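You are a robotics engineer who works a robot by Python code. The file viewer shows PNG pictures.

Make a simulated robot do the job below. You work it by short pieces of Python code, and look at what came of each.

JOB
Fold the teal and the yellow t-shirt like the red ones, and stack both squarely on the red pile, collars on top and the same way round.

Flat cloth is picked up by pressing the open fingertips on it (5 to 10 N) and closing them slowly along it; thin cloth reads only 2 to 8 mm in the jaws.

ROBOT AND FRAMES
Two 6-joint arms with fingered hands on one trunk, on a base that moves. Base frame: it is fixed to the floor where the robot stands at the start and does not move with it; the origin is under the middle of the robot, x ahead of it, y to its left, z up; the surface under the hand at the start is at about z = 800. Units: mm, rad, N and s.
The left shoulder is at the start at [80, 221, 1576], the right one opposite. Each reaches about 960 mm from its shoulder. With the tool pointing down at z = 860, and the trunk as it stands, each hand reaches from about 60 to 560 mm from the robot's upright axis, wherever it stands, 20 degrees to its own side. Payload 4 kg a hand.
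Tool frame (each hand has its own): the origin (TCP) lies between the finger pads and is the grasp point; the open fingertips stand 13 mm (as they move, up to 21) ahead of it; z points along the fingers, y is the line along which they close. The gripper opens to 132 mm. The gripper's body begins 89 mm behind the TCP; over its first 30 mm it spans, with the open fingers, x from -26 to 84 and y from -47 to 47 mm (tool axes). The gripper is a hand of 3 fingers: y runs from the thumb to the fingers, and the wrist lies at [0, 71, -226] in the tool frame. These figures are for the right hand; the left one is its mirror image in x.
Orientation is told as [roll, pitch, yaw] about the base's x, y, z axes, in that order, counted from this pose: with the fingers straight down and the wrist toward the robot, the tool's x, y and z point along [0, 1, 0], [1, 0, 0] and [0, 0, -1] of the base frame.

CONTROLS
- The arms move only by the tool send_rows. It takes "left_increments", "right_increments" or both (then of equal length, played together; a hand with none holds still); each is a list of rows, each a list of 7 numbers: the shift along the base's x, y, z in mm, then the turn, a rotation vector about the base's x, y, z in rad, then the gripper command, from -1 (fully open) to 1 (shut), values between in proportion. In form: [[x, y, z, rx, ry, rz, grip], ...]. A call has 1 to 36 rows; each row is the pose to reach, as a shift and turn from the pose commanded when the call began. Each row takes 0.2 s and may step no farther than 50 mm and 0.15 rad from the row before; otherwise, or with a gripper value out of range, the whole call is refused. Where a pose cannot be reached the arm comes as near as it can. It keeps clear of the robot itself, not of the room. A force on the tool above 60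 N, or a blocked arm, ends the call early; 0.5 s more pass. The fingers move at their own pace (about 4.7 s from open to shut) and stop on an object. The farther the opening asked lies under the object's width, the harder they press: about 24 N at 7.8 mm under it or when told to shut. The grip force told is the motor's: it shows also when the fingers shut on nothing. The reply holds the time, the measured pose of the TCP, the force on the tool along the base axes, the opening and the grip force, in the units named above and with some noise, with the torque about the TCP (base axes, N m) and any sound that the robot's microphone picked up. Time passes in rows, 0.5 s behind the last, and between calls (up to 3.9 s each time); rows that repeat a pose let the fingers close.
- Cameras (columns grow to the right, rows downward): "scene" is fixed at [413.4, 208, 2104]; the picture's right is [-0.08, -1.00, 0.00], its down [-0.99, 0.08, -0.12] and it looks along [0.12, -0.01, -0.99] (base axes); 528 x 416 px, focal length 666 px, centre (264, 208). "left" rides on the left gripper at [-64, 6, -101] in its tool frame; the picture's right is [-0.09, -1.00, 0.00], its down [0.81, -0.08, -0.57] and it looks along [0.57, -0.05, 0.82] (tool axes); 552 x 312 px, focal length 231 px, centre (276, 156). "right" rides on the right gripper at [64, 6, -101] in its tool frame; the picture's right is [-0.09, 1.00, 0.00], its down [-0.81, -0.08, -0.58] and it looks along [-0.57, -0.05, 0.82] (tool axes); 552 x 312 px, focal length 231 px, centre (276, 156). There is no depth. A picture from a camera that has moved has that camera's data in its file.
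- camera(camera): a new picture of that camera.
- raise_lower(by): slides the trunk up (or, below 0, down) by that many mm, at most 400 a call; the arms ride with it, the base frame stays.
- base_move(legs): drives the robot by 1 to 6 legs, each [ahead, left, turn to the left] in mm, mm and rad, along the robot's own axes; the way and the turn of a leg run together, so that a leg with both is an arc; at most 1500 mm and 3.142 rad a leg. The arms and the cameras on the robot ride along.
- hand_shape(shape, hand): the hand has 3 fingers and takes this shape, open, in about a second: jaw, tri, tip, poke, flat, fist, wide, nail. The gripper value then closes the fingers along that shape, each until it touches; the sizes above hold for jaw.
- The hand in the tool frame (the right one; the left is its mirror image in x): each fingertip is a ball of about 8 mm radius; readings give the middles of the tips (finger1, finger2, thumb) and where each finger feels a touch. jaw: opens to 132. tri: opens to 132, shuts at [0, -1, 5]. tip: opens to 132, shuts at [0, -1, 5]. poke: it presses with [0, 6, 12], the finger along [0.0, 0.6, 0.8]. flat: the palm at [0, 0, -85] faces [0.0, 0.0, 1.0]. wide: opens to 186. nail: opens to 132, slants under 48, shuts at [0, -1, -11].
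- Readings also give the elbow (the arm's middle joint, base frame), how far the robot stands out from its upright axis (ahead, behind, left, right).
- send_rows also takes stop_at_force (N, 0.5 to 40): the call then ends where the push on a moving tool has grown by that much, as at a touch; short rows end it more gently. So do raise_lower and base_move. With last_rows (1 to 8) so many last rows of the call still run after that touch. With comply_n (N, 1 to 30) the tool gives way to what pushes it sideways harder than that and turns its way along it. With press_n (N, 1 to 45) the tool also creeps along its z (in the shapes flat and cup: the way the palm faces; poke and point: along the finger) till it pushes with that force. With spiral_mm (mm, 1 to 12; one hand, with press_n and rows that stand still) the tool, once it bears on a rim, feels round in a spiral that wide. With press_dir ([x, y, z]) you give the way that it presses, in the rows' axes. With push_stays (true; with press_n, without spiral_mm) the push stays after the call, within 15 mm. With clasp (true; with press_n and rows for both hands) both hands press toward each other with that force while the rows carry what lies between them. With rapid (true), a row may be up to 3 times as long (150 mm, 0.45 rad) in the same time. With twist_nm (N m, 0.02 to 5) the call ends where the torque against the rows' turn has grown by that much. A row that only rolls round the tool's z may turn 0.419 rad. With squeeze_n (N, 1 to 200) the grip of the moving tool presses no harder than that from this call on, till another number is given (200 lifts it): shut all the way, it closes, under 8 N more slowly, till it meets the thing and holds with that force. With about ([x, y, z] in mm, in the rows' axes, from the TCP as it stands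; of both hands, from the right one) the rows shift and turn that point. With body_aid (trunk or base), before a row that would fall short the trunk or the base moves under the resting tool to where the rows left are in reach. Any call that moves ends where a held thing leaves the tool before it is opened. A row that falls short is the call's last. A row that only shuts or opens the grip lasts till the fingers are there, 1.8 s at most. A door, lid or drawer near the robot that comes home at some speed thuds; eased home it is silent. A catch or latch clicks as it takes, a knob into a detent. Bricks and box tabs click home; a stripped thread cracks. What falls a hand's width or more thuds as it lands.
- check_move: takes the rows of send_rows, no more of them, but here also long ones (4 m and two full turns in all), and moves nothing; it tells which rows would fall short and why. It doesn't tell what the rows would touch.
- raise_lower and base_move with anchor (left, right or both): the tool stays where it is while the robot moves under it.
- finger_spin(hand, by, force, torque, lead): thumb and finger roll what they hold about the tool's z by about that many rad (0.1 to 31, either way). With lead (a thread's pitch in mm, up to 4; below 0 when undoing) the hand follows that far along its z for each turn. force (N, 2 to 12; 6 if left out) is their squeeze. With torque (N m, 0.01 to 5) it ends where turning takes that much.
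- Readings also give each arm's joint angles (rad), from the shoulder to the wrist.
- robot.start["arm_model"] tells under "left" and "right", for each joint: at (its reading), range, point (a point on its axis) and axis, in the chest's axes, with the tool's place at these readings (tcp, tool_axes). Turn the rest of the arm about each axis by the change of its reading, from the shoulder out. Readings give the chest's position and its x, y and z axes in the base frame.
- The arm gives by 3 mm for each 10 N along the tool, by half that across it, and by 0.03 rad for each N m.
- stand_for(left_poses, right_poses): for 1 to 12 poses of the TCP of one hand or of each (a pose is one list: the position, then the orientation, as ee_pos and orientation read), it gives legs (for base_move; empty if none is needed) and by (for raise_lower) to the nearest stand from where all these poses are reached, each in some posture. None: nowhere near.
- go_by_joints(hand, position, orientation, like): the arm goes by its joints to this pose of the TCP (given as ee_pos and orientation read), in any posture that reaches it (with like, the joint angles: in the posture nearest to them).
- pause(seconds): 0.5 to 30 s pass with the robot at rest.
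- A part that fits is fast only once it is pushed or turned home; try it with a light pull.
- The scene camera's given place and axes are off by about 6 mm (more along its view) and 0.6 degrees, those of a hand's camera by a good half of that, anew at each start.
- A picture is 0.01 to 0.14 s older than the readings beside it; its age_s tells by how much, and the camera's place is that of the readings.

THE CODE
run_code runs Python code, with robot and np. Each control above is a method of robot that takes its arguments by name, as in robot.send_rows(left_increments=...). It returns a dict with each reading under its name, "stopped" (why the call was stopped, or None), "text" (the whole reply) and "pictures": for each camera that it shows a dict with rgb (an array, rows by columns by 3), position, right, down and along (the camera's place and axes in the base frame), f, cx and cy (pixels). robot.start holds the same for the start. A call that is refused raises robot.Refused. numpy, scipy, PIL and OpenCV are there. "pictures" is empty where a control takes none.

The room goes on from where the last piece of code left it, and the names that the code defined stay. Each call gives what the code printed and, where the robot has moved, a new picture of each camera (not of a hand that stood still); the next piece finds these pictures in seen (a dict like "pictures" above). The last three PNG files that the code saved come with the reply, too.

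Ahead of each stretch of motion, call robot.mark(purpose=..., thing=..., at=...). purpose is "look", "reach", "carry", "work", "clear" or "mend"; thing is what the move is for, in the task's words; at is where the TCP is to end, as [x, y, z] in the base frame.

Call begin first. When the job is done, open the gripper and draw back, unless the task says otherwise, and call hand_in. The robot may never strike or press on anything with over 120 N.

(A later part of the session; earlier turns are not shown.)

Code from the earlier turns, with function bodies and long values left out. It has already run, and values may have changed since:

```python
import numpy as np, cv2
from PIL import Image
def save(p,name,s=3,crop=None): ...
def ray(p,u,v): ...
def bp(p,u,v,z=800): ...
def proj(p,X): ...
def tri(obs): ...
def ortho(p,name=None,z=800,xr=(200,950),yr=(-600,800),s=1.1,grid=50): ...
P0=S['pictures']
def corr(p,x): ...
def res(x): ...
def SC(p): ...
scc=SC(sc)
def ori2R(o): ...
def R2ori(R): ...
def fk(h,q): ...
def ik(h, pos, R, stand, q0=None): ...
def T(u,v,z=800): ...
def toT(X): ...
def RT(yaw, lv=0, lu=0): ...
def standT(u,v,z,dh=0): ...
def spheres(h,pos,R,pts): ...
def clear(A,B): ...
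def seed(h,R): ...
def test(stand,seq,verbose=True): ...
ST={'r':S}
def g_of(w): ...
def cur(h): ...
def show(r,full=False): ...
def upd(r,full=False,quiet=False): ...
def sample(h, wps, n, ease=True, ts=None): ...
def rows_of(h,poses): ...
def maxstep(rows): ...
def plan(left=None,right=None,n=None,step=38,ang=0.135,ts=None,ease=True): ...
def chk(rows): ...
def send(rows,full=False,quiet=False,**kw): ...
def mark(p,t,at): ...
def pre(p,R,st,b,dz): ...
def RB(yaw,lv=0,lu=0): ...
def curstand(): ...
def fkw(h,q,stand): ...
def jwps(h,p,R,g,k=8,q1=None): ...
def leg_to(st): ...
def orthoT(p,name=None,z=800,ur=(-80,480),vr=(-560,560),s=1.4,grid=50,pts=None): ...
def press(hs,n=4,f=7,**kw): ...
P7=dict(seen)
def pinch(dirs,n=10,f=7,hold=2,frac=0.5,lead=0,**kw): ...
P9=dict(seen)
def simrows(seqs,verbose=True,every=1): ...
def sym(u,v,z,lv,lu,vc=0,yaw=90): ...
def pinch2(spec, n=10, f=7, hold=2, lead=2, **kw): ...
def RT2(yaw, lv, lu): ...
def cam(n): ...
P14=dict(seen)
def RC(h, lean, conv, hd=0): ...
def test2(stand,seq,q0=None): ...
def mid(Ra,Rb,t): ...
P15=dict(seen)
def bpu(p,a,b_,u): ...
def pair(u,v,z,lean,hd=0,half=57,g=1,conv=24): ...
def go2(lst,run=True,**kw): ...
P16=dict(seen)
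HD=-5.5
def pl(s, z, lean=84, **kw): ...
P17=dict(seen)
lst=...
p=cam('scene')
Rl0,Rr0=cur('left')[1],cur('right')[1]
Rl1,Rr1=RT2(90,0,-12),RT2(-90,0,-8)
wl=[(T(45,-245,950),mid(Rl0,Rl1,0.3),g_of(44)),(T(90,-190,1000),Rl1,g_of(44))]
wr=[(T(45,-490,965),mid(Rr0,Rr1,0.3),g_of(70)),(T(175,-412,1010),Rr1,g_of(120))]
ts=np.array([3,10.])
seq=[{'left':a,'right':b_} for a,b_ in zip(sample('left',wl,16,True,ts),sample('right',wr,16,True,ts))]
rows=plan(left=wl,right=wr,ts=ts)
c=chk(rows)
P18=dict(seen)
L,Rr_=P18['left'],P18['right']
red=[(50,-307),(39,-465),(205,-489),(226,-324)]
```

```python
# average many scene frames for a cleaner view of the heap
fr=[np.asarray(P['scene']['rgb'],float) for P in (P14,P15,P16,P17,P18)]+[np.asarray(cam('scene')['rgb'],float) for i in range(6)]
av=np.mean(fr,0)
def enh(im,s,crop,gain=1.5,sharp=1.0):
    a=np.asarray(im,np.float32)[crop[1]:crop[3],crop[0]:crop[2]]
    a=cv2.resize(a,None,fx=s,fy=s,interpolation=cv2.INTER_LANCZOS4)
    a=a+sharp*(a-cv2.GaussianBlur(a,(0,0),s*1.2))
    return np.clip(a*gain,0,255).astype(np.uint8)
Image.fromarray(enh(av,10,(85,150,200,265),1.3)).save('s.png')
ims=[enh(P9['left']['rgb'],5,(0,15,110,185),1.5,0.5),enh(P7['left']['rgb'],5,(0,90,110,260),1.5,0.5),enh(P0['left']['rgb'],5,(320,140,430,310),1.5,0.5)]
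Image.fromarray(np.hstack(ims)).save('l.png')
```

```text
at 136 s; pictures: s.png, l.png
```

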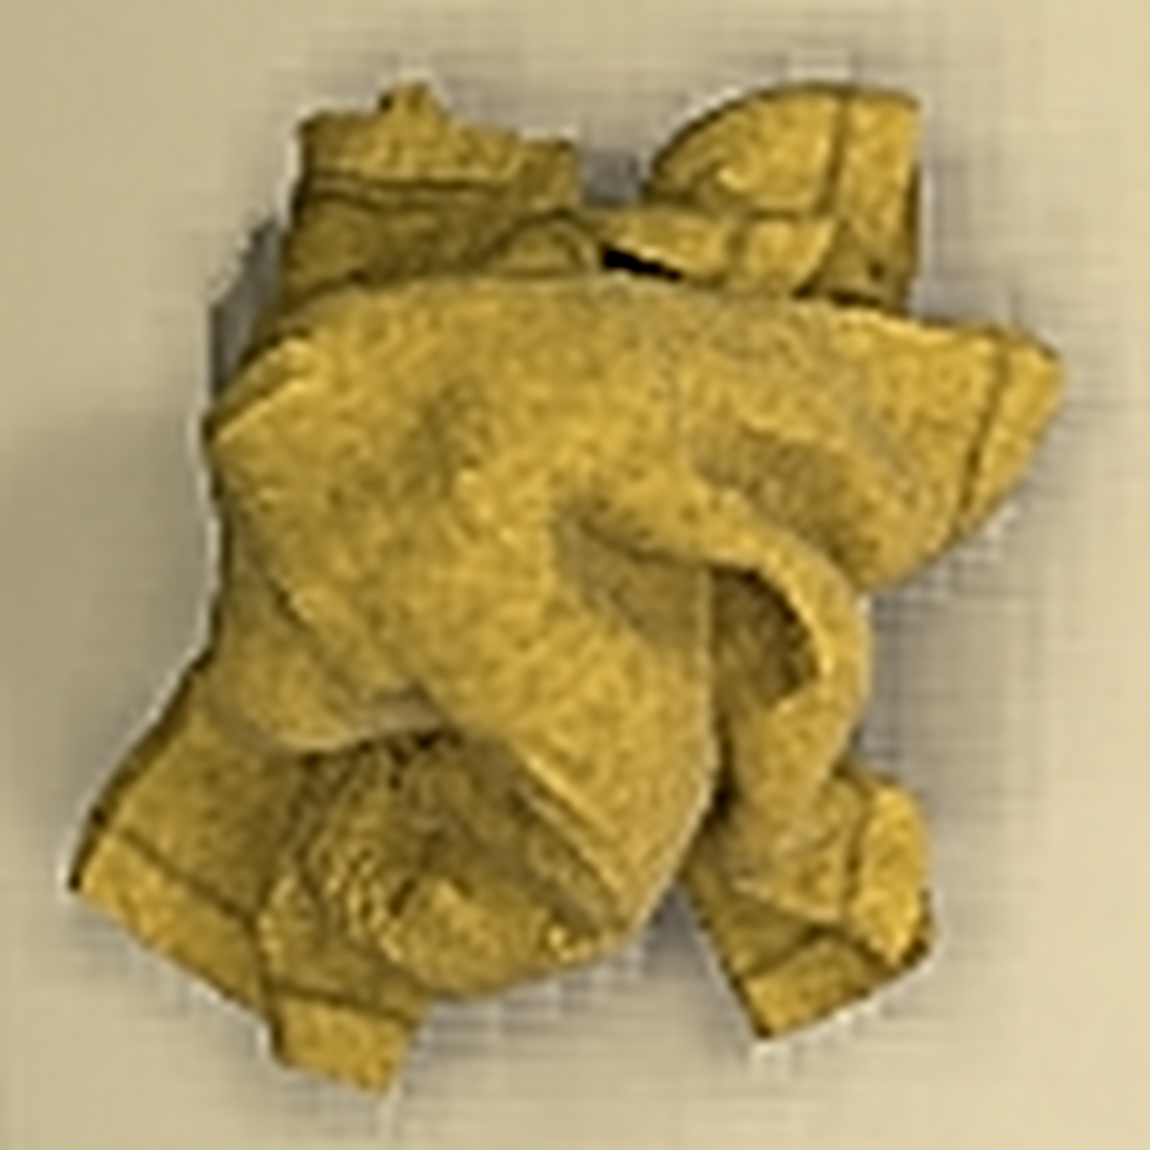

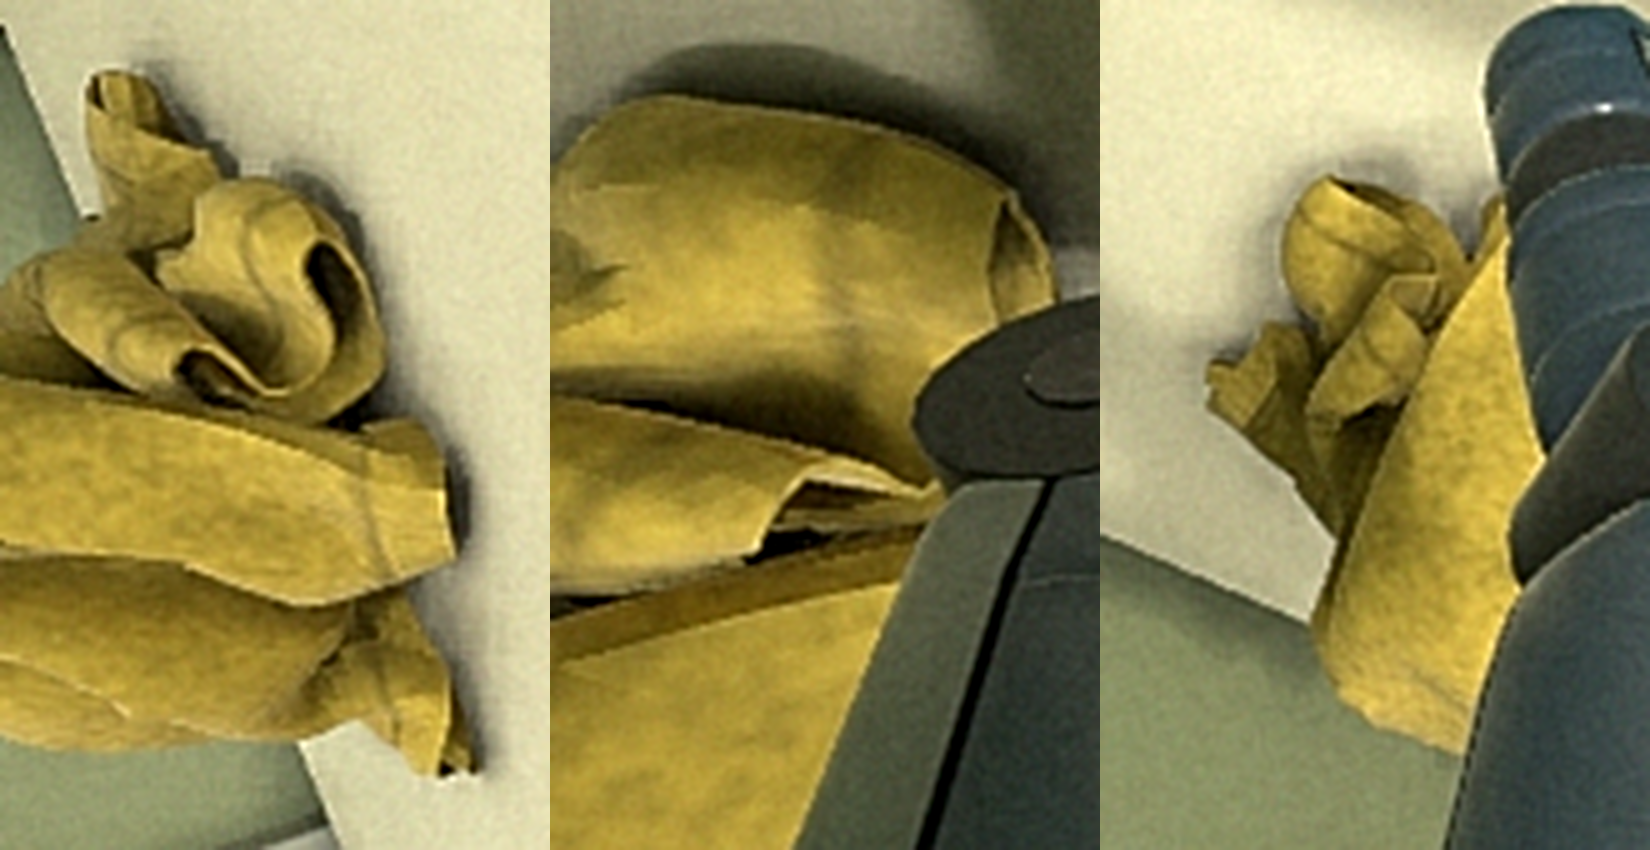

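```python
print('handle hub',[ (toT(X),e) for X,e in [tri([(P9['right'],19,175),(scc,172/3,1235/3)])]])
print('plate corner',[ (toT(X),e) for X,e in [tri([(P9['right'],70,143),(scc,190/3,1187/3)])]])
print('wall base',toT(bp(scc,262/3,988/3,100)),toT(bp(scc,0,1040/3,100)),toT(bp(scc,465/3,1010/3,0)),toT(bp(scc,500/3,1240/3,0)))
print('wall corner',[toT(bp(scc,0,200/3,z)).round() for z in (1000,1100,1200,1300)])
def sh(a,b_,z): return toT(bp(scc,85+a/10,150+b_/10,z)).round()
for n,a,b_ in[('UL',420,130),('LL',160,930),('LL2',330,1060),('UR',900,120),('R',1050,370),('LR',800,1000),('top',300,400)]:print(n,sh(a,b_,810),sh(a,b_,860))
X,e=tri([(P0['left'],320+(1207-1100)/5,140+400/5),(scc,85+30,150+12.5)]);print('UL corner',toT(X),e)
X,e=tri([(P0['left'],320+(1330-1100)/5,140+178/5),(scc,85+91.5,150+10)]);print('UR corner',toT(X),e)
X,e=tri([(P0['left'],320+(1340-1100)/5,140+700/5),(scc,85+21,150+43)]);print('top',toT(X),e)
save(P9['right'],'r.png',4,(0,60,260,312))
```

```text
handle hub [(array([-135.371,  544.109, 1011.58 ]), [array([-0.2, -0.3]), array([0.1, 0.3])])]
plate corner [(array([-119.667,  560.454,  923.808]), [array([0.2, 0.3]), array([-0.2, -0.4])])]
wall base [-23.336 733.962 100.   ] [-25.975 998.195 100.   ] [-85.282 557.207   0.   ] [-321.087  559.949    0.   ]
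wall corner [array([ 455.,  561., 1000.]), array([ 414.,  526., 1100.]), array([ 372.,  490., 1200.]), array([ 331.,  455., 1300.])]
UL [290. 407. 810.] [279. 398. 860.]
LL [143. 482. 810.] [137. 470. 860.]
LL2 [112. 453. 810.] [107. 442. 860.]
UR [275. 313. 810.] [264. 307. 860.]
R [220. 292. 810.] [211. 287. 860.]
LR [106. 361. 810.] [102. 354. 860.]
top [241. 439. 810.] [232. 428. 860.]
UL corner [299.393 432.422 798.957] [array([0.5, 0. ]), array([-0.2, -0.5])]
UR corner [277.379 308.825 809.817] [array([-0.5,  0. ]), array([0.1, 0.3])]
top [228.028 440.405 890.836] [array([3.1, 0.3]), array([-1.1, -2.2])]
at 136 s; pictures: r.png
```

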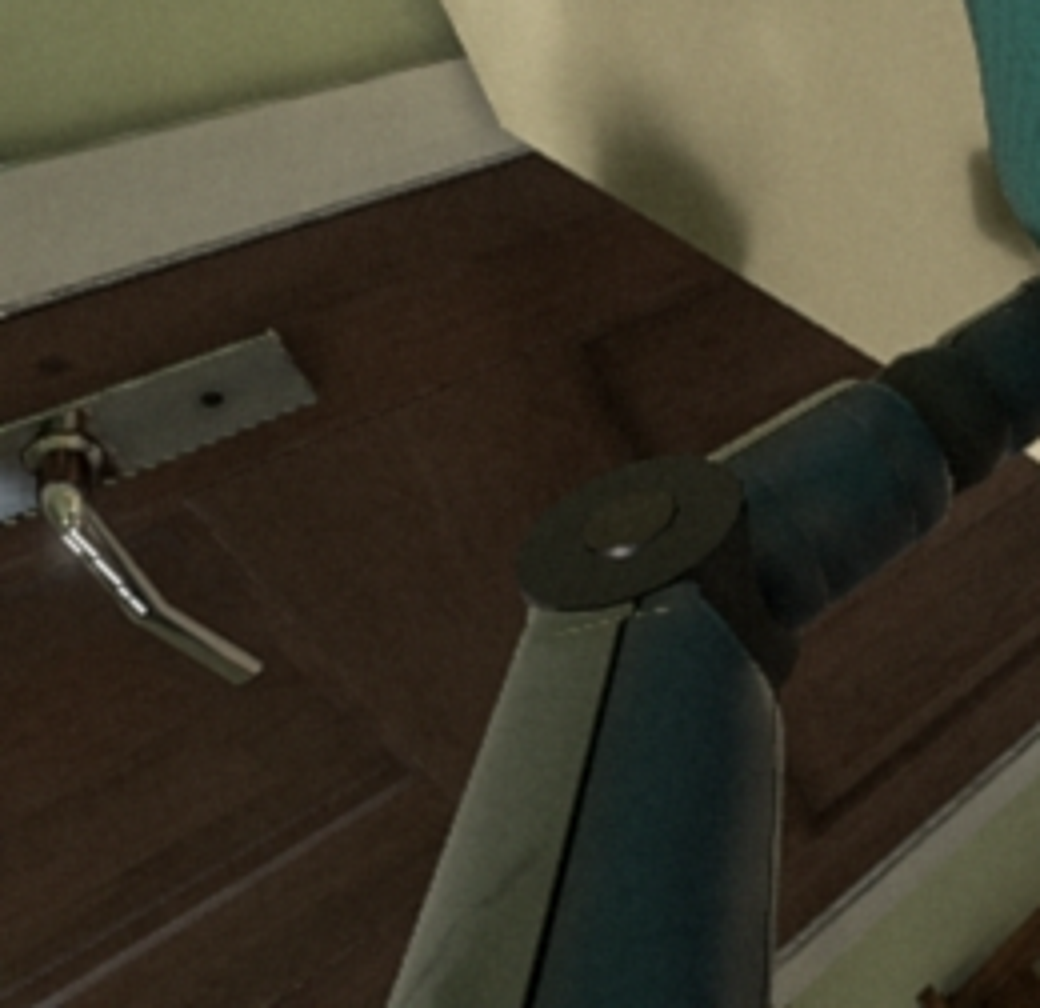

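```python
st=standT(-370,130,1480,6);b=ST['r']['robot x, y, heading']
mark('reach','yellow t-shirt',T(255,400,1010))
pL,RL=pre(T(255,400,1010),RT2(90,-8,-5),st,b,0);pR,RR=pre(T(200,150,1010),RT2(-75,-20,-15),st,b,0)
print(toT(pL),toT(pR))
wl=[(pL,RL,-1)];wr=[(pR,RR,g_of(60))]
seq=[{'left':a,'right':b_} for a,b_ in zip(sample('left',wl,12),sample('right',wr,12))]
simrows(seq,every=2)
test2(st,[{'left':(T(255,400,1010),RT2(90,-8,-5)),'right':(T(200,150,1010),RT2(-75,-20,-15))}])
rows=plan(left=wl,right=wr,n=12)
c=chk(rows)
if 'short' not in c['text']:
    r=send(rows,quiet=True)
    r=upd(robot.base_move(legs=[leg_to(st)]))
```

```text
[ 152.135  -24.512 1010.   ] [  70.886 -267.254 1010.   ]
0  l e=0 q=[-0.24  0.28  1.66  0.62 -1.57  1.85] wall=298 wr=[  45. -118. 1222.] r e=0 q=[ 0.06  0.52  1.33  0.72 -1.72  1.61] wall=208 wr=[ 142. -482. 1233.] clr 150
2  l e=0 q=[-0.18  0.31  1.63  0.63 -1.63  1.81] wall=285 wr=[  60.  -95. 1226.] r e=0 q=[ 0.04  0.46  1.42  0.77 -1.72  1.61] wall=229 wr=[ 121. -469. 1228.] clr 147
4  l e=0 q=[-0.12  0.36  1.58  0.63 -1.69  1.75] wall=269 wr=[  80.  -66. 1231.] r e=0 q=[ 0.01  0.38  1.51  0.83 -1.71  1.6 ] wall=254 wr=[  95. -453. 1222.] clr 149
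6  l e=0 q=[-0.06  0.4   1.52  0.62 -1.75  1.7 ] wall=254 wr=[  99.  -38. 1235.] r e=0 q=[-0.02  0.31  1.6   0.89 -1.68  1.59] wall=280 wr=[  70. -437. 1214.] clr 158
8  l e=0 q=[-0.    0.46  1.45  0.61 -1.81  1.63] wall=238 wr=[ 119.   -9. 1239.] r e=0 q=[-0.06  0.25  1.67  0.94 -1.65  1.57] wall=305 wr=[  46. -420. 1205.] clr 170
10  l e=0 q=[ 0.04  0.5   1.39  0.59 -1.84  1.58] wall=226 wr=[ 134.   13. 1242.] r e=0 q=[-0.1   0.2   1.71  0.98 -1.62  1.54] wall=325 wr=[  27. -406. 1198.] clr 183
0  l e=0 q=[ 0.04  0.51  1.38  0.59 -1.84  1.57] wr=[ 235.  439. 1242.] r e=0 q=[-0.1   0.19  1.71  0.99 -1.61  1.54] wr=[ 169.    9. 1197.] clr 185
rows [12, 12] check: every row is in reach
left fingertips at the last pose, as now bent (base frame): [[600.0, 65.0, 1010.0], [576.0, 65.0, 1008.0], [588.0, 5.0, 1001.0]]
right fingertips at the last pose, as now bent (base frame): [[566.0, -271.0, 991.0], [545.0, -277.0, 983.0], [510.0, -151.0, 1023.0]]
t 142.2 stopped None base [30.5, 132.4, 0.207] chest z 1479.1
  left T [ 235.5  398.5 1008.9] ori [-0.087, -0.134, 1.688] F [0.7, -0.1, -0.1] w 132.0 gf 0.0 q [ 0.04  0.52  1.38  0.59 -1.84  1.58]
  right T [ 179.6  148.4 1009.4] ori [0.354, 0.25, -1.112] F [0.0, 0.9, -1.3] w 59.7 gf 0.1 q [-0.1   0.2   1.72  0.98 -1.62  1.54]
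at 142 s; pictures: scene, right, left
```

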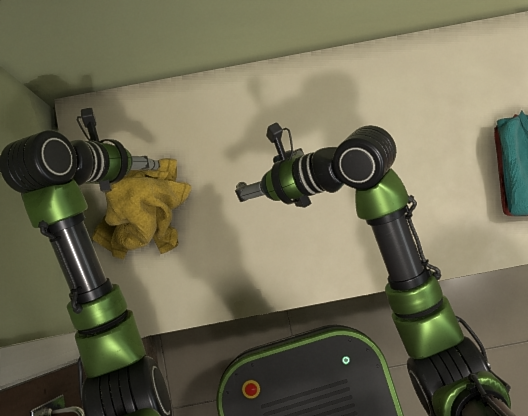

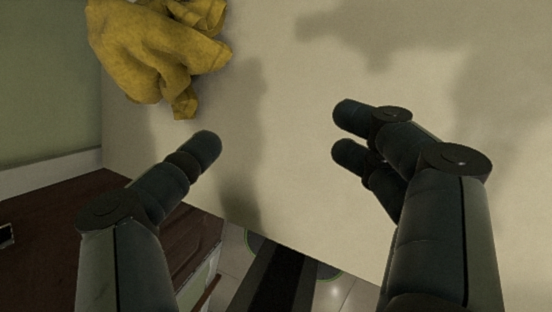

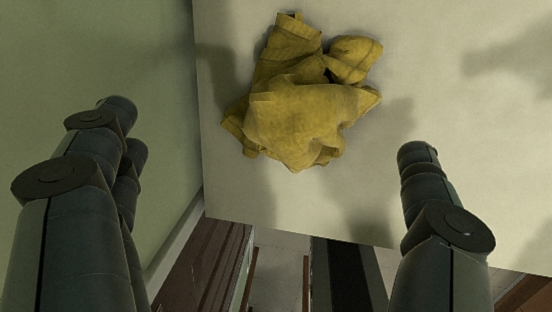

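```python
def avg(n,k=6):
    ps=[cam(n) for i in range(k)];p=dict(ps[-1]);p['rgb']=np.mean([np.asarray(q['rgb'],float) for q in ps],0);return p
L=avg('left');Rr_=avg('right');P19={'left':L,'right':Rr_,'scene':seen['scene']}
Image.fromarray(enh(L['rgb'],7,(210,0,395,180),1.7,0.8)).save('l.png')
Image.fromarray(enh(Rr_['rgb'],8,(80,0,245,130),1.8,0.8)).save('r.png')
```

```text
at 142 s; pictures: l.png, r.png
```

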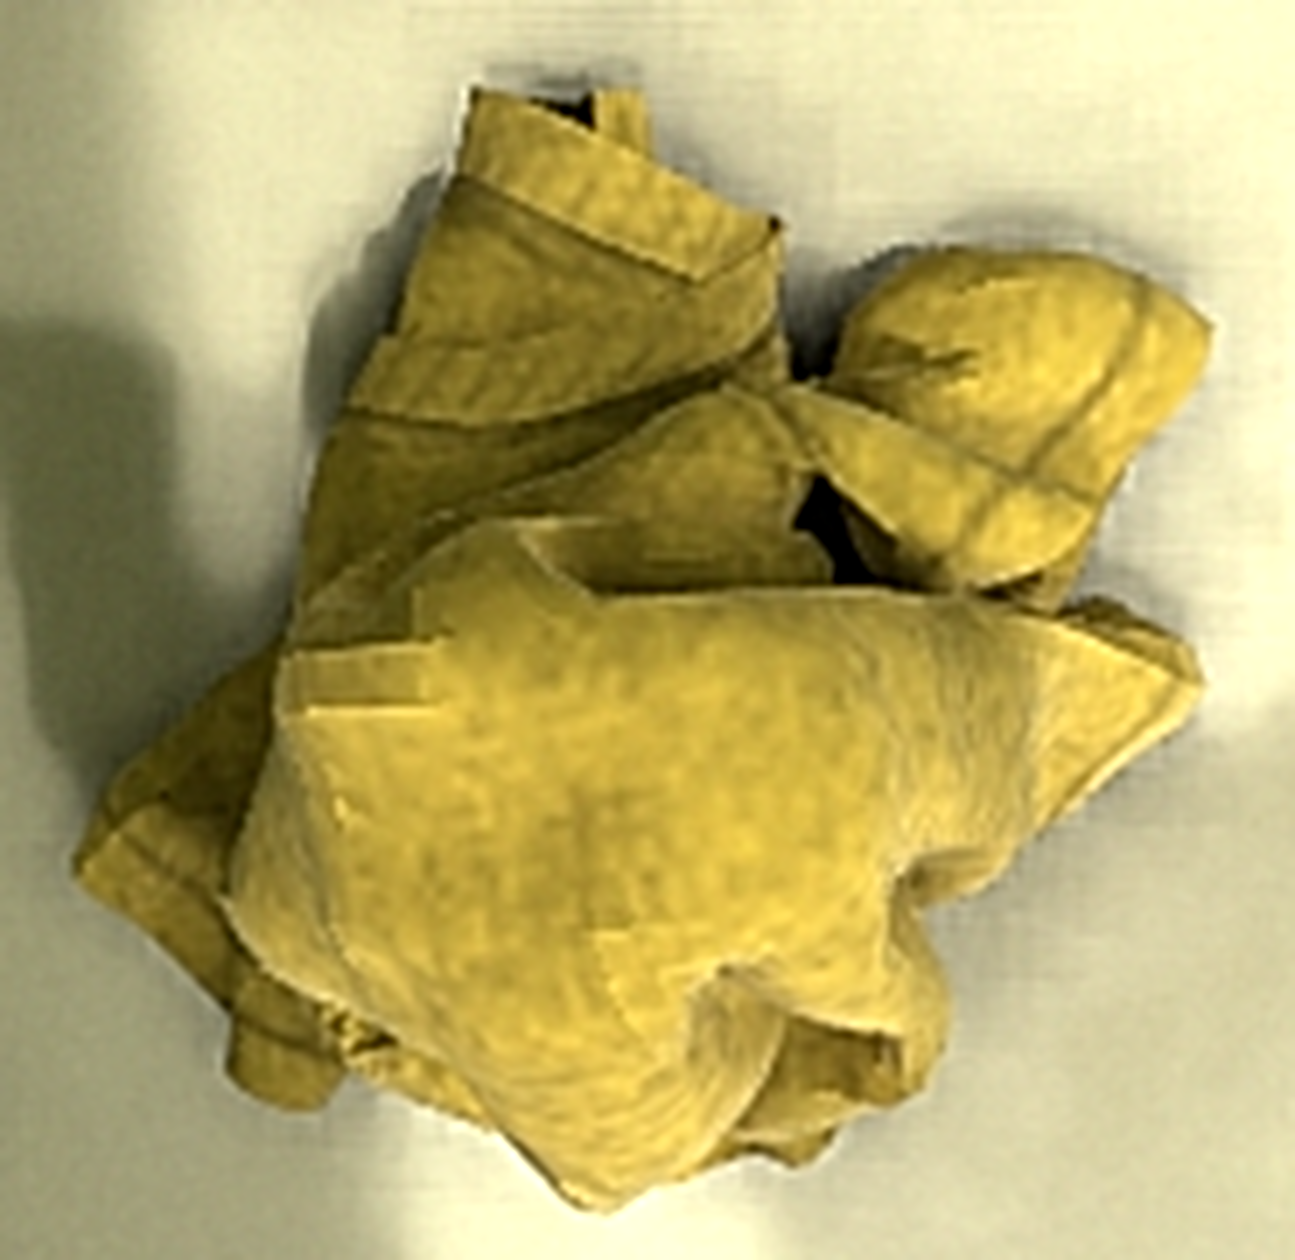

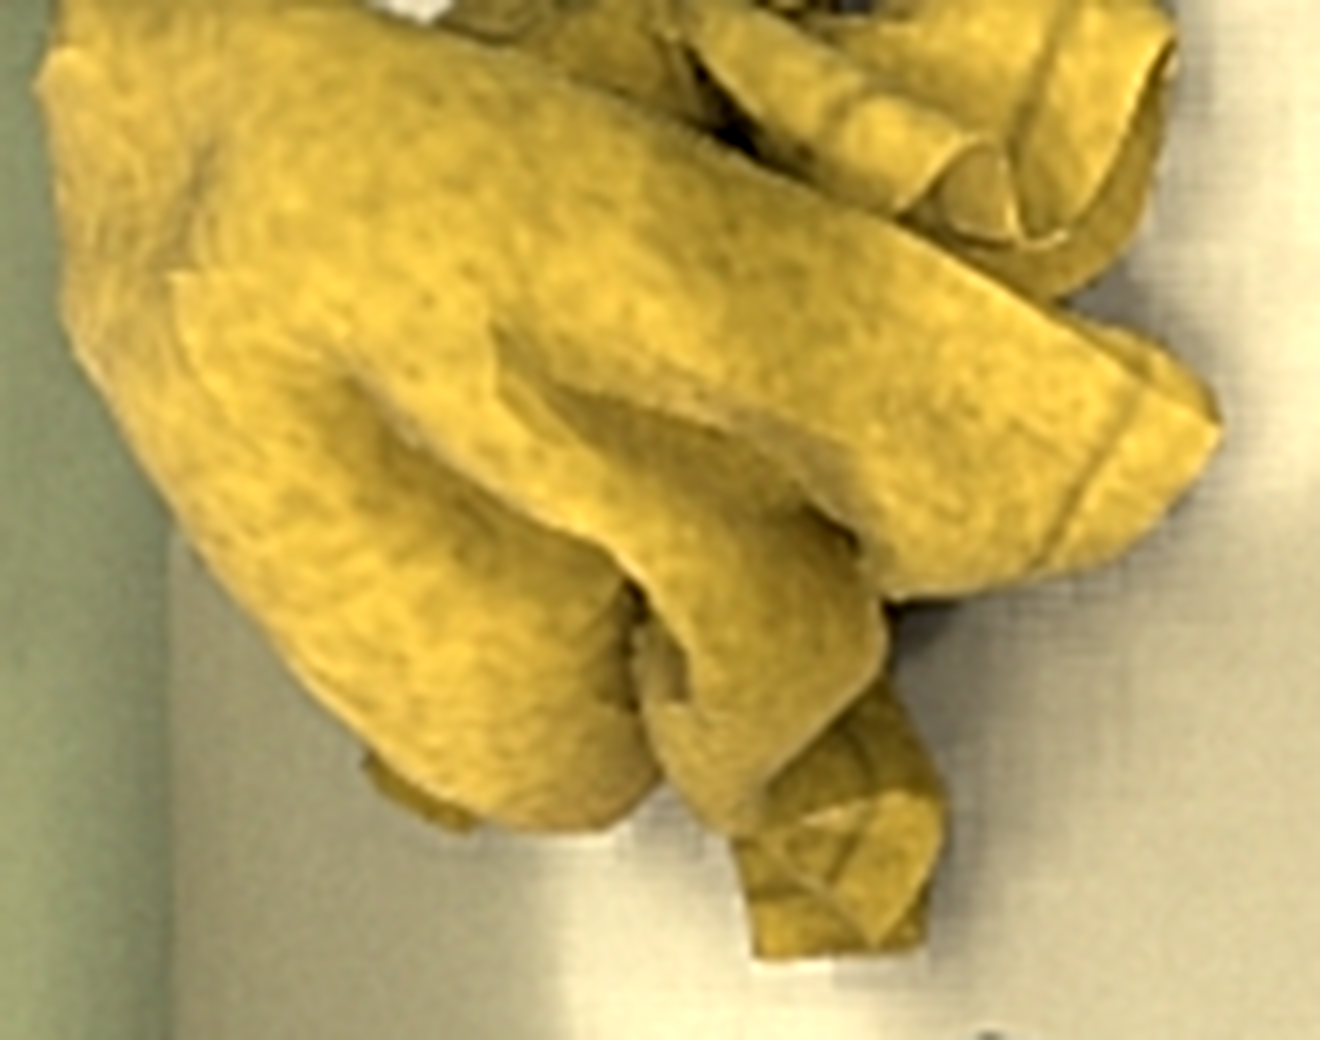

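```python
mark('reach','yellow t-shirt, shoulder',T(290,365,925))
wl=[(T(288,365,925),RT2(90,-5,-5),g_of(100))]
simrows([{'left':wl[0]}])
rows=plan(left=wl,n=6)
c=chk(rows)
if 'short' not in c['text']:
    r=send(rows)
    L2=avg('left');Image.fromarray(enh(L2['rgb'],5,(130,0,430,270),1.7,0.8)).save('l.png')
```

```text
0  l e=0 q=[-0.01  0.67  0.84  0.62 -1.51  1.41] wall=87 wr=[ 268.  416. 1155.] r e=0 q=[-0.1   0.2   1.72  0.98 -1.62  1.54] wall=214 wr=[ 149.    8. 1200.] clr 166
rows [6] check: every row is in reach
left fingertips at the last pose, as now bent (base frame): [[686.0, 511.0, 928.0], [662.0, 509.0, 926.0], [690.0, 362.0, 915.0]]
t 144.0 stopped None base [30.5, 132.3, 0.207] chest z 1479.1
  left T [288.  363.3 925.1] ori [-0.089, -0.093, 1.686] F [0.4, -0.4, 0.1] w 103.5 gf 6.9 q [-0.01  0.68  0.85  0.61 -1.51  1.42]
  right T [ 179.3  146.8 1009.5] ori [0.356, 0.251, -1.112] F [-0.7, 1.3, -1.3] w 59.7 gf 0.1 q [-0.1   0.2   1.72  0.98 -1.62  1.54]
   left joints allow a turn about the tool's z of : [0.524, -1.396]
at 144 s; pictures: scene, left, l.png
```

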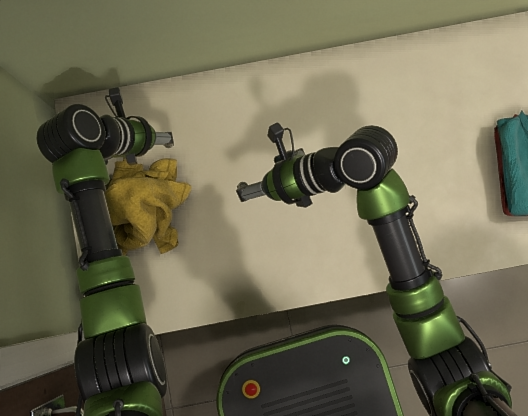

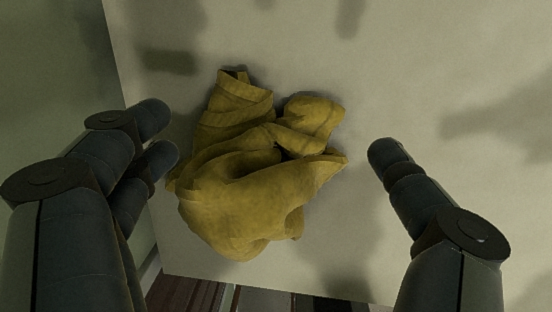

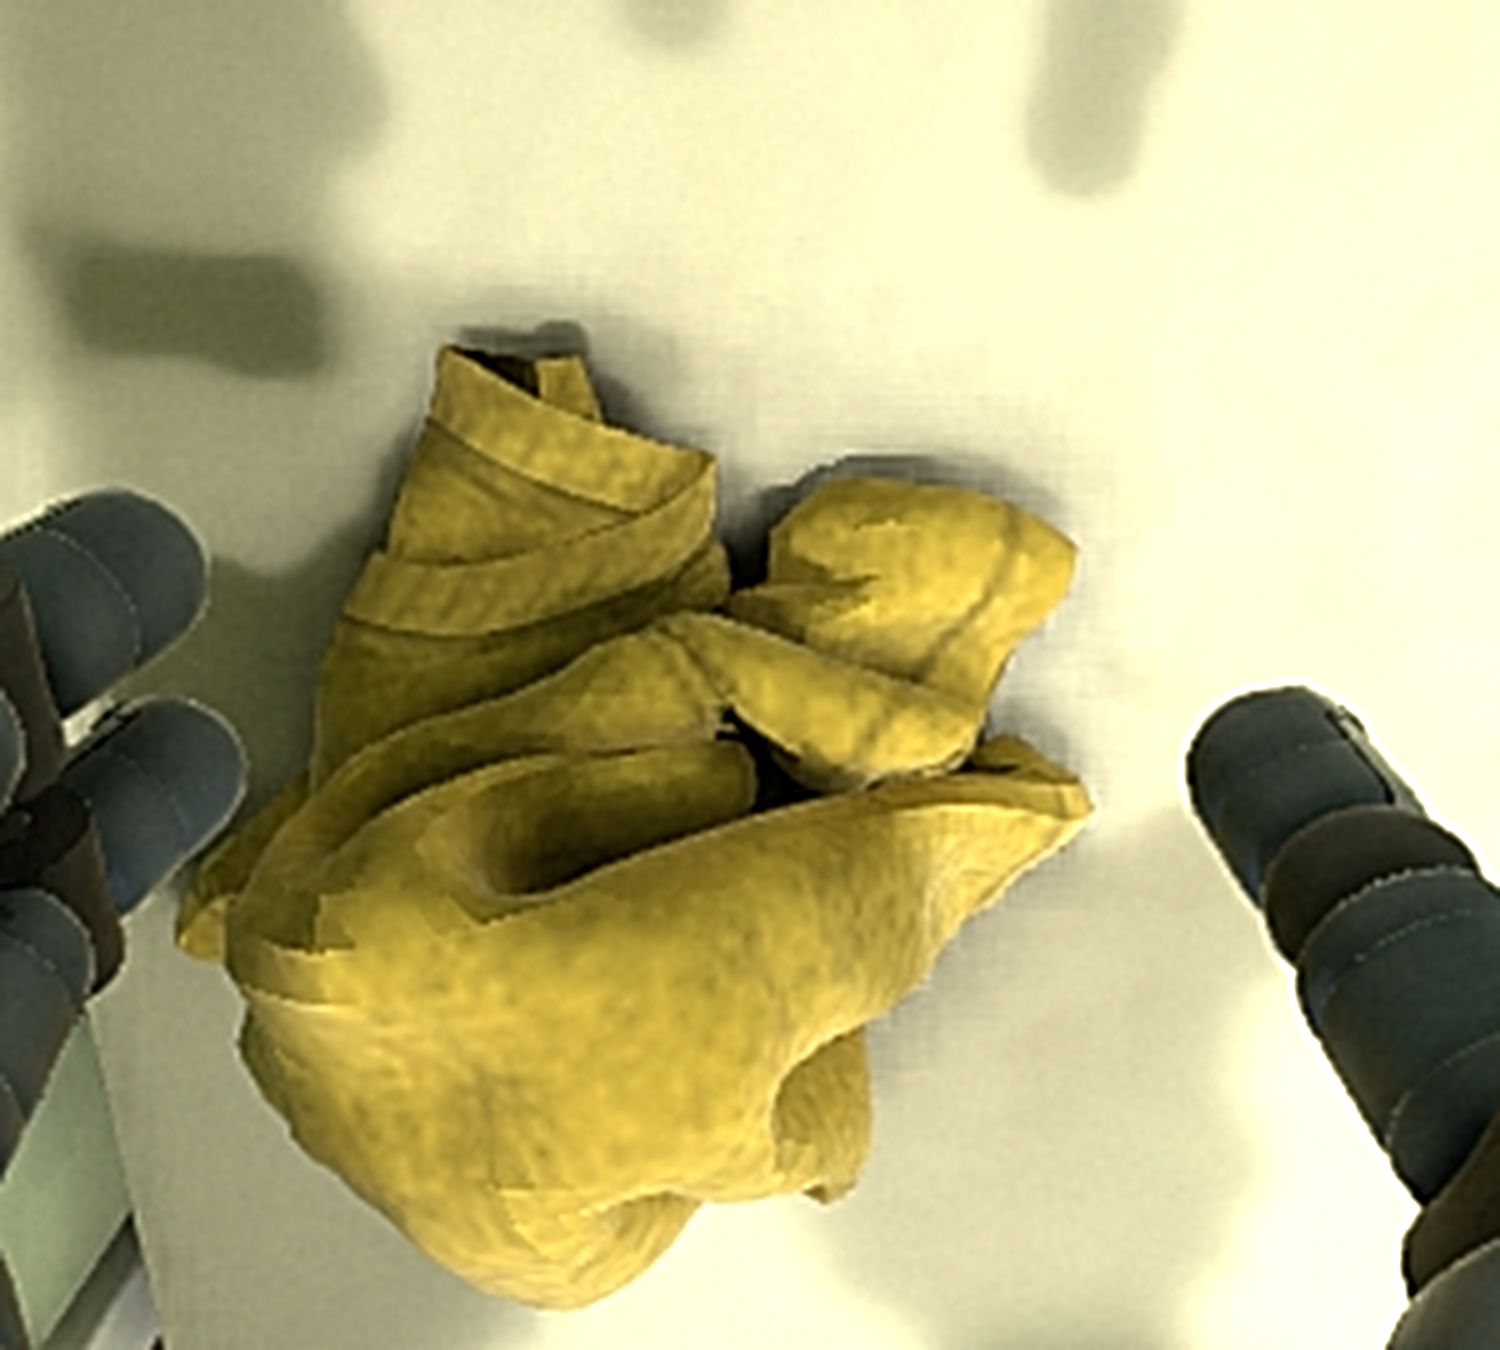

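```python
L1=P19['left']
f1=lambda a,b_:(210+a/7,b_/7);f2=lambda a,b_:(130+a/5,b_/5);fs=lambda a,b_:(85+a/10,150+b_/10)
for n,o in dict(cufftip=[(L1,*f1(1213,325)),(L2,*f2(1076,548)),(scc,*fs(918,100))],
  hemline=[(L1,*f1(1148,280)),(L2,*f2(1012,505)),(scc,*fs(845,88))],
  notch=[(L1,*f1(975,358)),(L2,*f2(875,577))],
  notch2=[(L1,*f1(1000,278)),(L2,*f2(900,522))],
  peak=[(L1,*f1(778,218)),(L2,*f2(713,455)),(scc,*fs(572,140))],
  colfold=[(L1,*f1(475,90)),(L2,*f2(443,347)),(scc,*fs(300,125))],
  underarm=[(L1,*f1(1092,510)),(L2,*f2(980,725))],
  seam=[(L1,*f1(775,395)),(L2,*f2(672,625))]).items():
    X,e=tri(o);print(n,toT(X).round(),e)
orthoT(L1,'l.png',ur=(180,340),vr=(270,460),s=6,z=825,grid=20)
orthoT(L2,'r.png',ur=(180,340),vr=(270,460),s=6,z=825,grid=20);None
```

```text
cufftip [278. 307. 817.] [array([-1.,  1.]), array([-0.6,  0.3]), array([ 0.4, -0.9])]
hemline [284. 320. 816.] [array([-2. ,  0.5]), array([-0.4,  1.2]), array([ 0.8, -1.1])]
notch [271. 343. 825.] [array([-0.1, -0. ]), array([0.1, 0. ])]
notch2 [282. 341. 826.] [array([0.8, 0.3]), array([-0.9, -0.4])]
peak [285. 377. 805.] [array([-0.6,  1.6]), array([-0.4, -0.7]), array([ 0.3, -0.7])]
colfold [298. 431. 803.] [array([-0.9,  1.3]), array([ 0.1, -0.5]), array([ 0.3, -0.6])]
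underarm [253. 323. 845.] [array([0.7, 0.2]), array([-0.8, -0.3])]
seam [265. 376. 848.] [array([-1.4, -1.1]), array([1.8, 1.2])]
at 144 s; pictures: l.png, r.png
```

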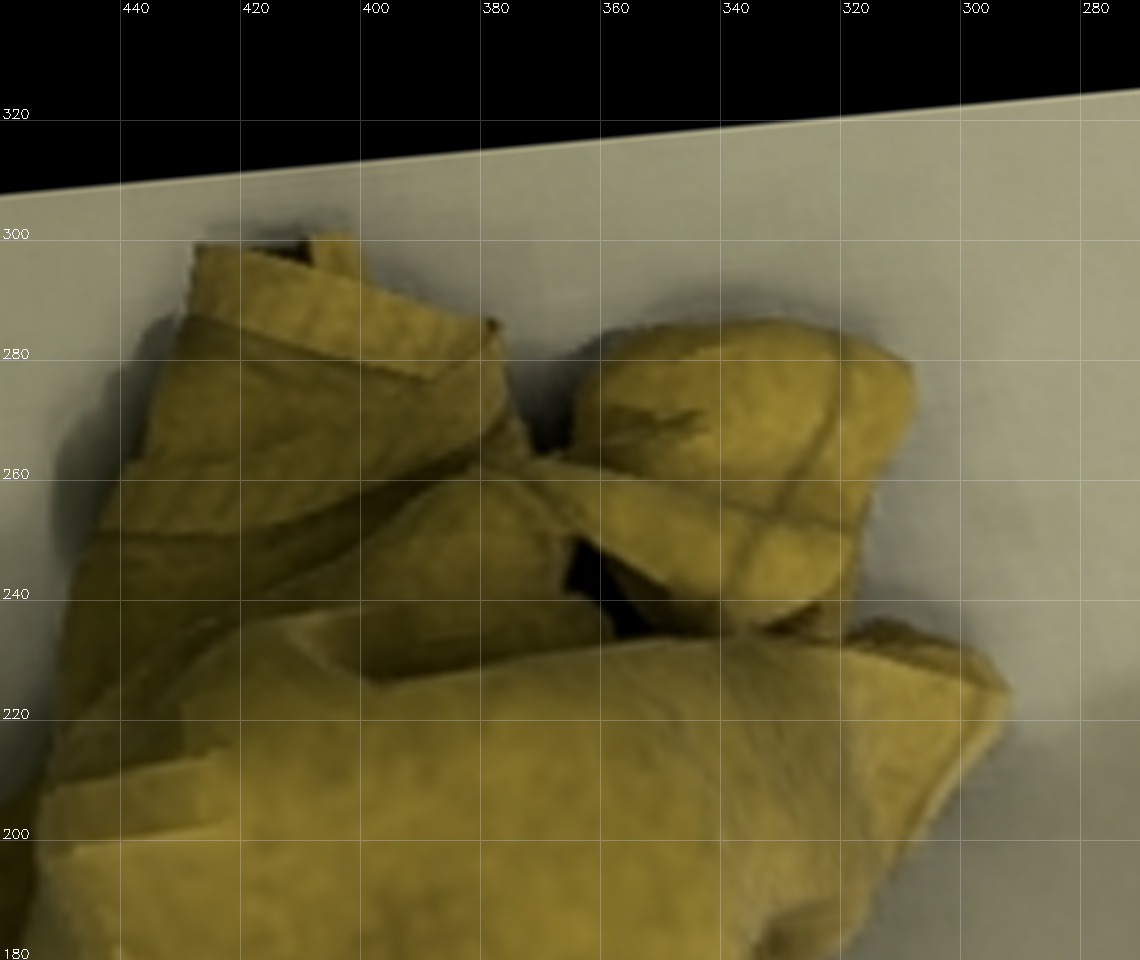

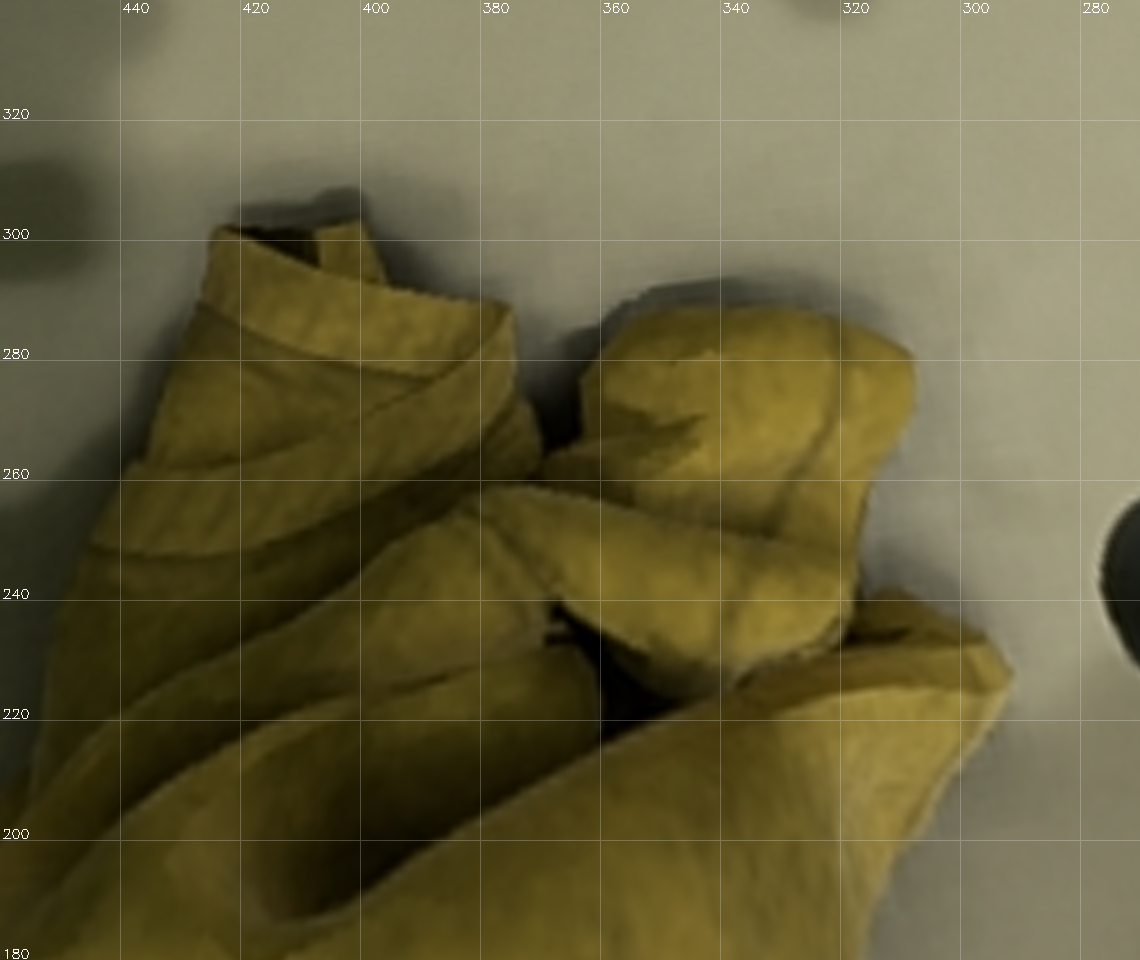

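```python
for su,z in[(-390,1400),(-330,1479),(-290,1479),(-260,1479)]:
    st=standT(su,130,z,6);print(su,z)
    test2(st,[{'left':(T(281,328,819),RT2(-8,0,-10))},{'left':(T(281,328,819),RT2(-8,-20,-10))}],{'left':[0,0.7,0,0.7,0,-1.7,0]})
print(toT(np.r_[curstand()[:2],0]))
st=curstand()
test2(st,[{'left':(T(281,328,819),RT2(y,0,0))} for y in(120,150,170)],{'left':np.array(ST['r']['left_joint angles'])})
```

```text
-390 1400
0  l e=7 q=[-0.17  0.97  0.21 -0.06 -1.68 -0.06] wr=[ 300.  319. 1057.] clr 999
1  l e=20 q=[-0.28  0.95  0.21 -0.26 -1.71  0.22] wr=[ 286.  248. 1047.] clr 999
-330 1479
0  l e=2 q=[-0.17  0.84  0.21 -0.05 -1.57 -0.05] wr=[ 308.  318. 1054.] clr 999
1  l e=16 q=[-0.3   0.82  0.21 -0.24 -1.6   0.27] wr=[ 293.  248. 1046.] clr 999
-290 1479
0  l e=0 q=[-0.18  0.53  0.78 -0.05 -1.84 -0.06] wr=[ 311.  318. 1053.] clr 999
1  l e=0 q=[-0.32  0.65  0.51 -0.24 -1.79  0.26] wr=[ 314.  242. 1037.] clr 999
-260 1479
0  l e=0 q=[-0.18  0.41  0.98 -0.05 -1.92 -0.06] wr=[ 311.  318. 1053.] clr 999
1  l e=0 q=[-0.33  0.49  0.8  -0.24 -1.91  0.24] wr=[ 314.  242. 1037.] clr 999
[-391.364  129.92     0.   ]
0  l e=3 q=[-0.05  0.82  0.21  0.85 -0.87  1.53] wr=[ 242.  389. 1046.] clr 999
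1  l e=12 q=[-0.09  0.89  0.03  0.82 -0.48  1.95] wr=[ 235.  365. 1041.] clr 999
2  l e=17 q=[-0.13  0.89  0.03  0.33 -0.3   2.71] wr=[ 234.  340. 1039.] clr 999
at 144 s; pictures: none, as the robot has not moved
```

```python
st=standT(-290,130,1480,6)
mark('reach','yellow t-shirt, left sleeve',T(281,328,872))
r=upd(robot.base_move(legs=[leg_to(st)],anchor='left'))
wl=[(T(284,345,915),RT2(45,0,-10),g_of(60)),(T(275,328,878),RT2(-8,0,-8),g_of(28))]
seq=[{'left':a} for a in sample('left',wl,16)]
simrows(seq,every=3)
rows=plan(left=wl)
c=chk(rows)
if 'short' not in c['text']:
    r=send(rows)
    L3=avg('left');Image.fromarray(enh(L3['rgb'],4,(100,0,500,312),1.7,0.8)).save('l.png')
```

```text
t 146.8 stopped None base [127.4, 138.6, 0.209] chest z 1479.1
  left T [286.5 363.1 925.7] ori [-0.091, -0.093, 1.679] F [0.9, -0.3, -0.3] w 102.9 gf 0.0 q [ 0.01  0.34  1.4   0.62 -1.7   1.52]
  right T [ 279.1  148.3 1009.8] ori [0.356, 0.251, -1.11] F [-0.6, 2.2, -1.1] w 59.7 gf 0.1 q [-0.1   0.2   1.72  0.98 -1.62  1.54]
0  l e=0 q=[ 0.01  0.34  1.38  0.62 -1.71  1.49] wall=90 wr=[ 267.  412. 1156.] r e=0 q=[-0.1   0.2   1.72  0.98 -1.62  1.54] wall=118 wr=[ 246.    5. 1199.] clr 144
3  l e=0 q=[ 0.    0.37  1.33  0.6  -1.84  1.23] wall=96 wr=[ 277.  408. 1154.] r e=0 q=[-0.1   0.2   1.72  0.98 -1.62  1.54] wall=118 wr=[ 246.    5. 1199.] clr 140
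6  l e=0 q=[-0.02  0.41  1.25  0.51 -1.99  0.86] wall=112 wr=[ 292.  397. 1147.] r e=0 q=[-0.1   0.2   1.72  0.98 -1.62  1.54] wall=118 wr=[ 246.    5. 1199.] clr 130
9  l e=18 q=[-0.08  0.45  1.14  0.31 -2.01  0.49] wall=104 wr=[ 304.  367. 1127.] r e=0 q=[-0.1   0.2   1.72  0.98 -1.62  1.54] wall=118 wr=[ 246.    5. 1199.] clr 102
12  l e=21 q=[-0.14  0.5   1.    0.06 -2.01  0.1 ] wall=93 wr=[ 315.  334. 1107.] r e=0 q=[-0.1   0.2   1.72  0.98 -1.62  1.54] wall=118 wr=[ 246.    5. 1199.] clr 86
15  l e=15 q=[-0.17  0.51  0.97 -0.06 -2.01 -0.08] wall=93 wr=[ 315.  318. 1101.] r e=0 q=[-0.1   0.2   1.72  0.98 -1.62  1.54] wall=118 wr=[ 246.    5. 1199.] clr 86
rows [16] check: left hand would fall short: row 9, 10, 11, 12, 13, 14, 15, 16 (row 9: joint 5 at its end (1 is at the shoulder); short by 4.0 mm and 0.157 rad; the last pose is in reach with the trunk moved by 50.0 mm; with body_aid the robot looks for a place from which the rows are in reach)
left fingertips at the last pose, as now bent (base frame): [[731.0, 385.0, 880.0], [732.0, 409.0, 880.0], [615.0, 401.0, 865.0]]
at 147 s; pictures: scene, right
```

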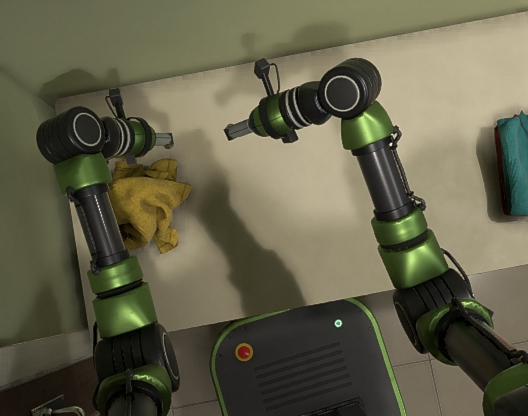

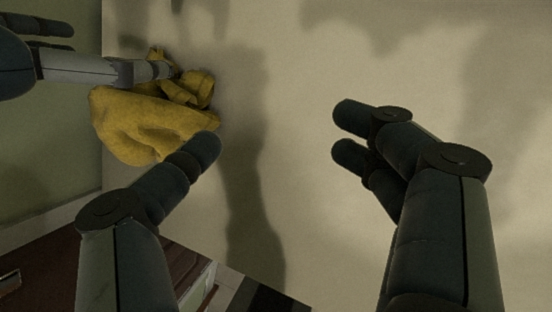

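```python
wl=[(T(288,347,908),RT2(45,0,-18),g_of(60)),(T(281,328,868),RT2(-8,0,-18),g_of(28))]
rows=plan(left=wl)
c=chk(rows)
if 'short' not in c['text']:
    r=send(rows)
    L3=avg('left');Image.fromarray(enh(L3['rgb'],4,(100,0,500,312),1.7,0.8)).save('l.png')
```

```text
rows [17] check: every row is in reach
left fingertips at the last pose, as now bent (base frame): [[736.0, 386.0, 879.0], [736.0, 410.0, 880.0], [624.0, 402.0, 845.0]]
t 150.7 stopped None base [127.3, 138.6, 0.209] chest z 1479.1
  left T [280.9 328.  867.7] ori [0.04, -0.311, -0.042] F [0.0, 0.2, 0.1] w 27.0 gf 0.2 q [-0.18  0.37  1.2  -0.06 -1.95 -0.07]
  right T [ 279.7  148.  1009.4] ori [0.356, 0.251, -1.11] F [-0.4, 2.0, -0.9] w 59.7 gf 0.0 q [-0.1   0.2   1.72  0.98 -1.62  1.54]
   left joints allow a turn about the tool's z of : [2.967, -3.142]
at 151 s; pictures: scene, left, l.png
```

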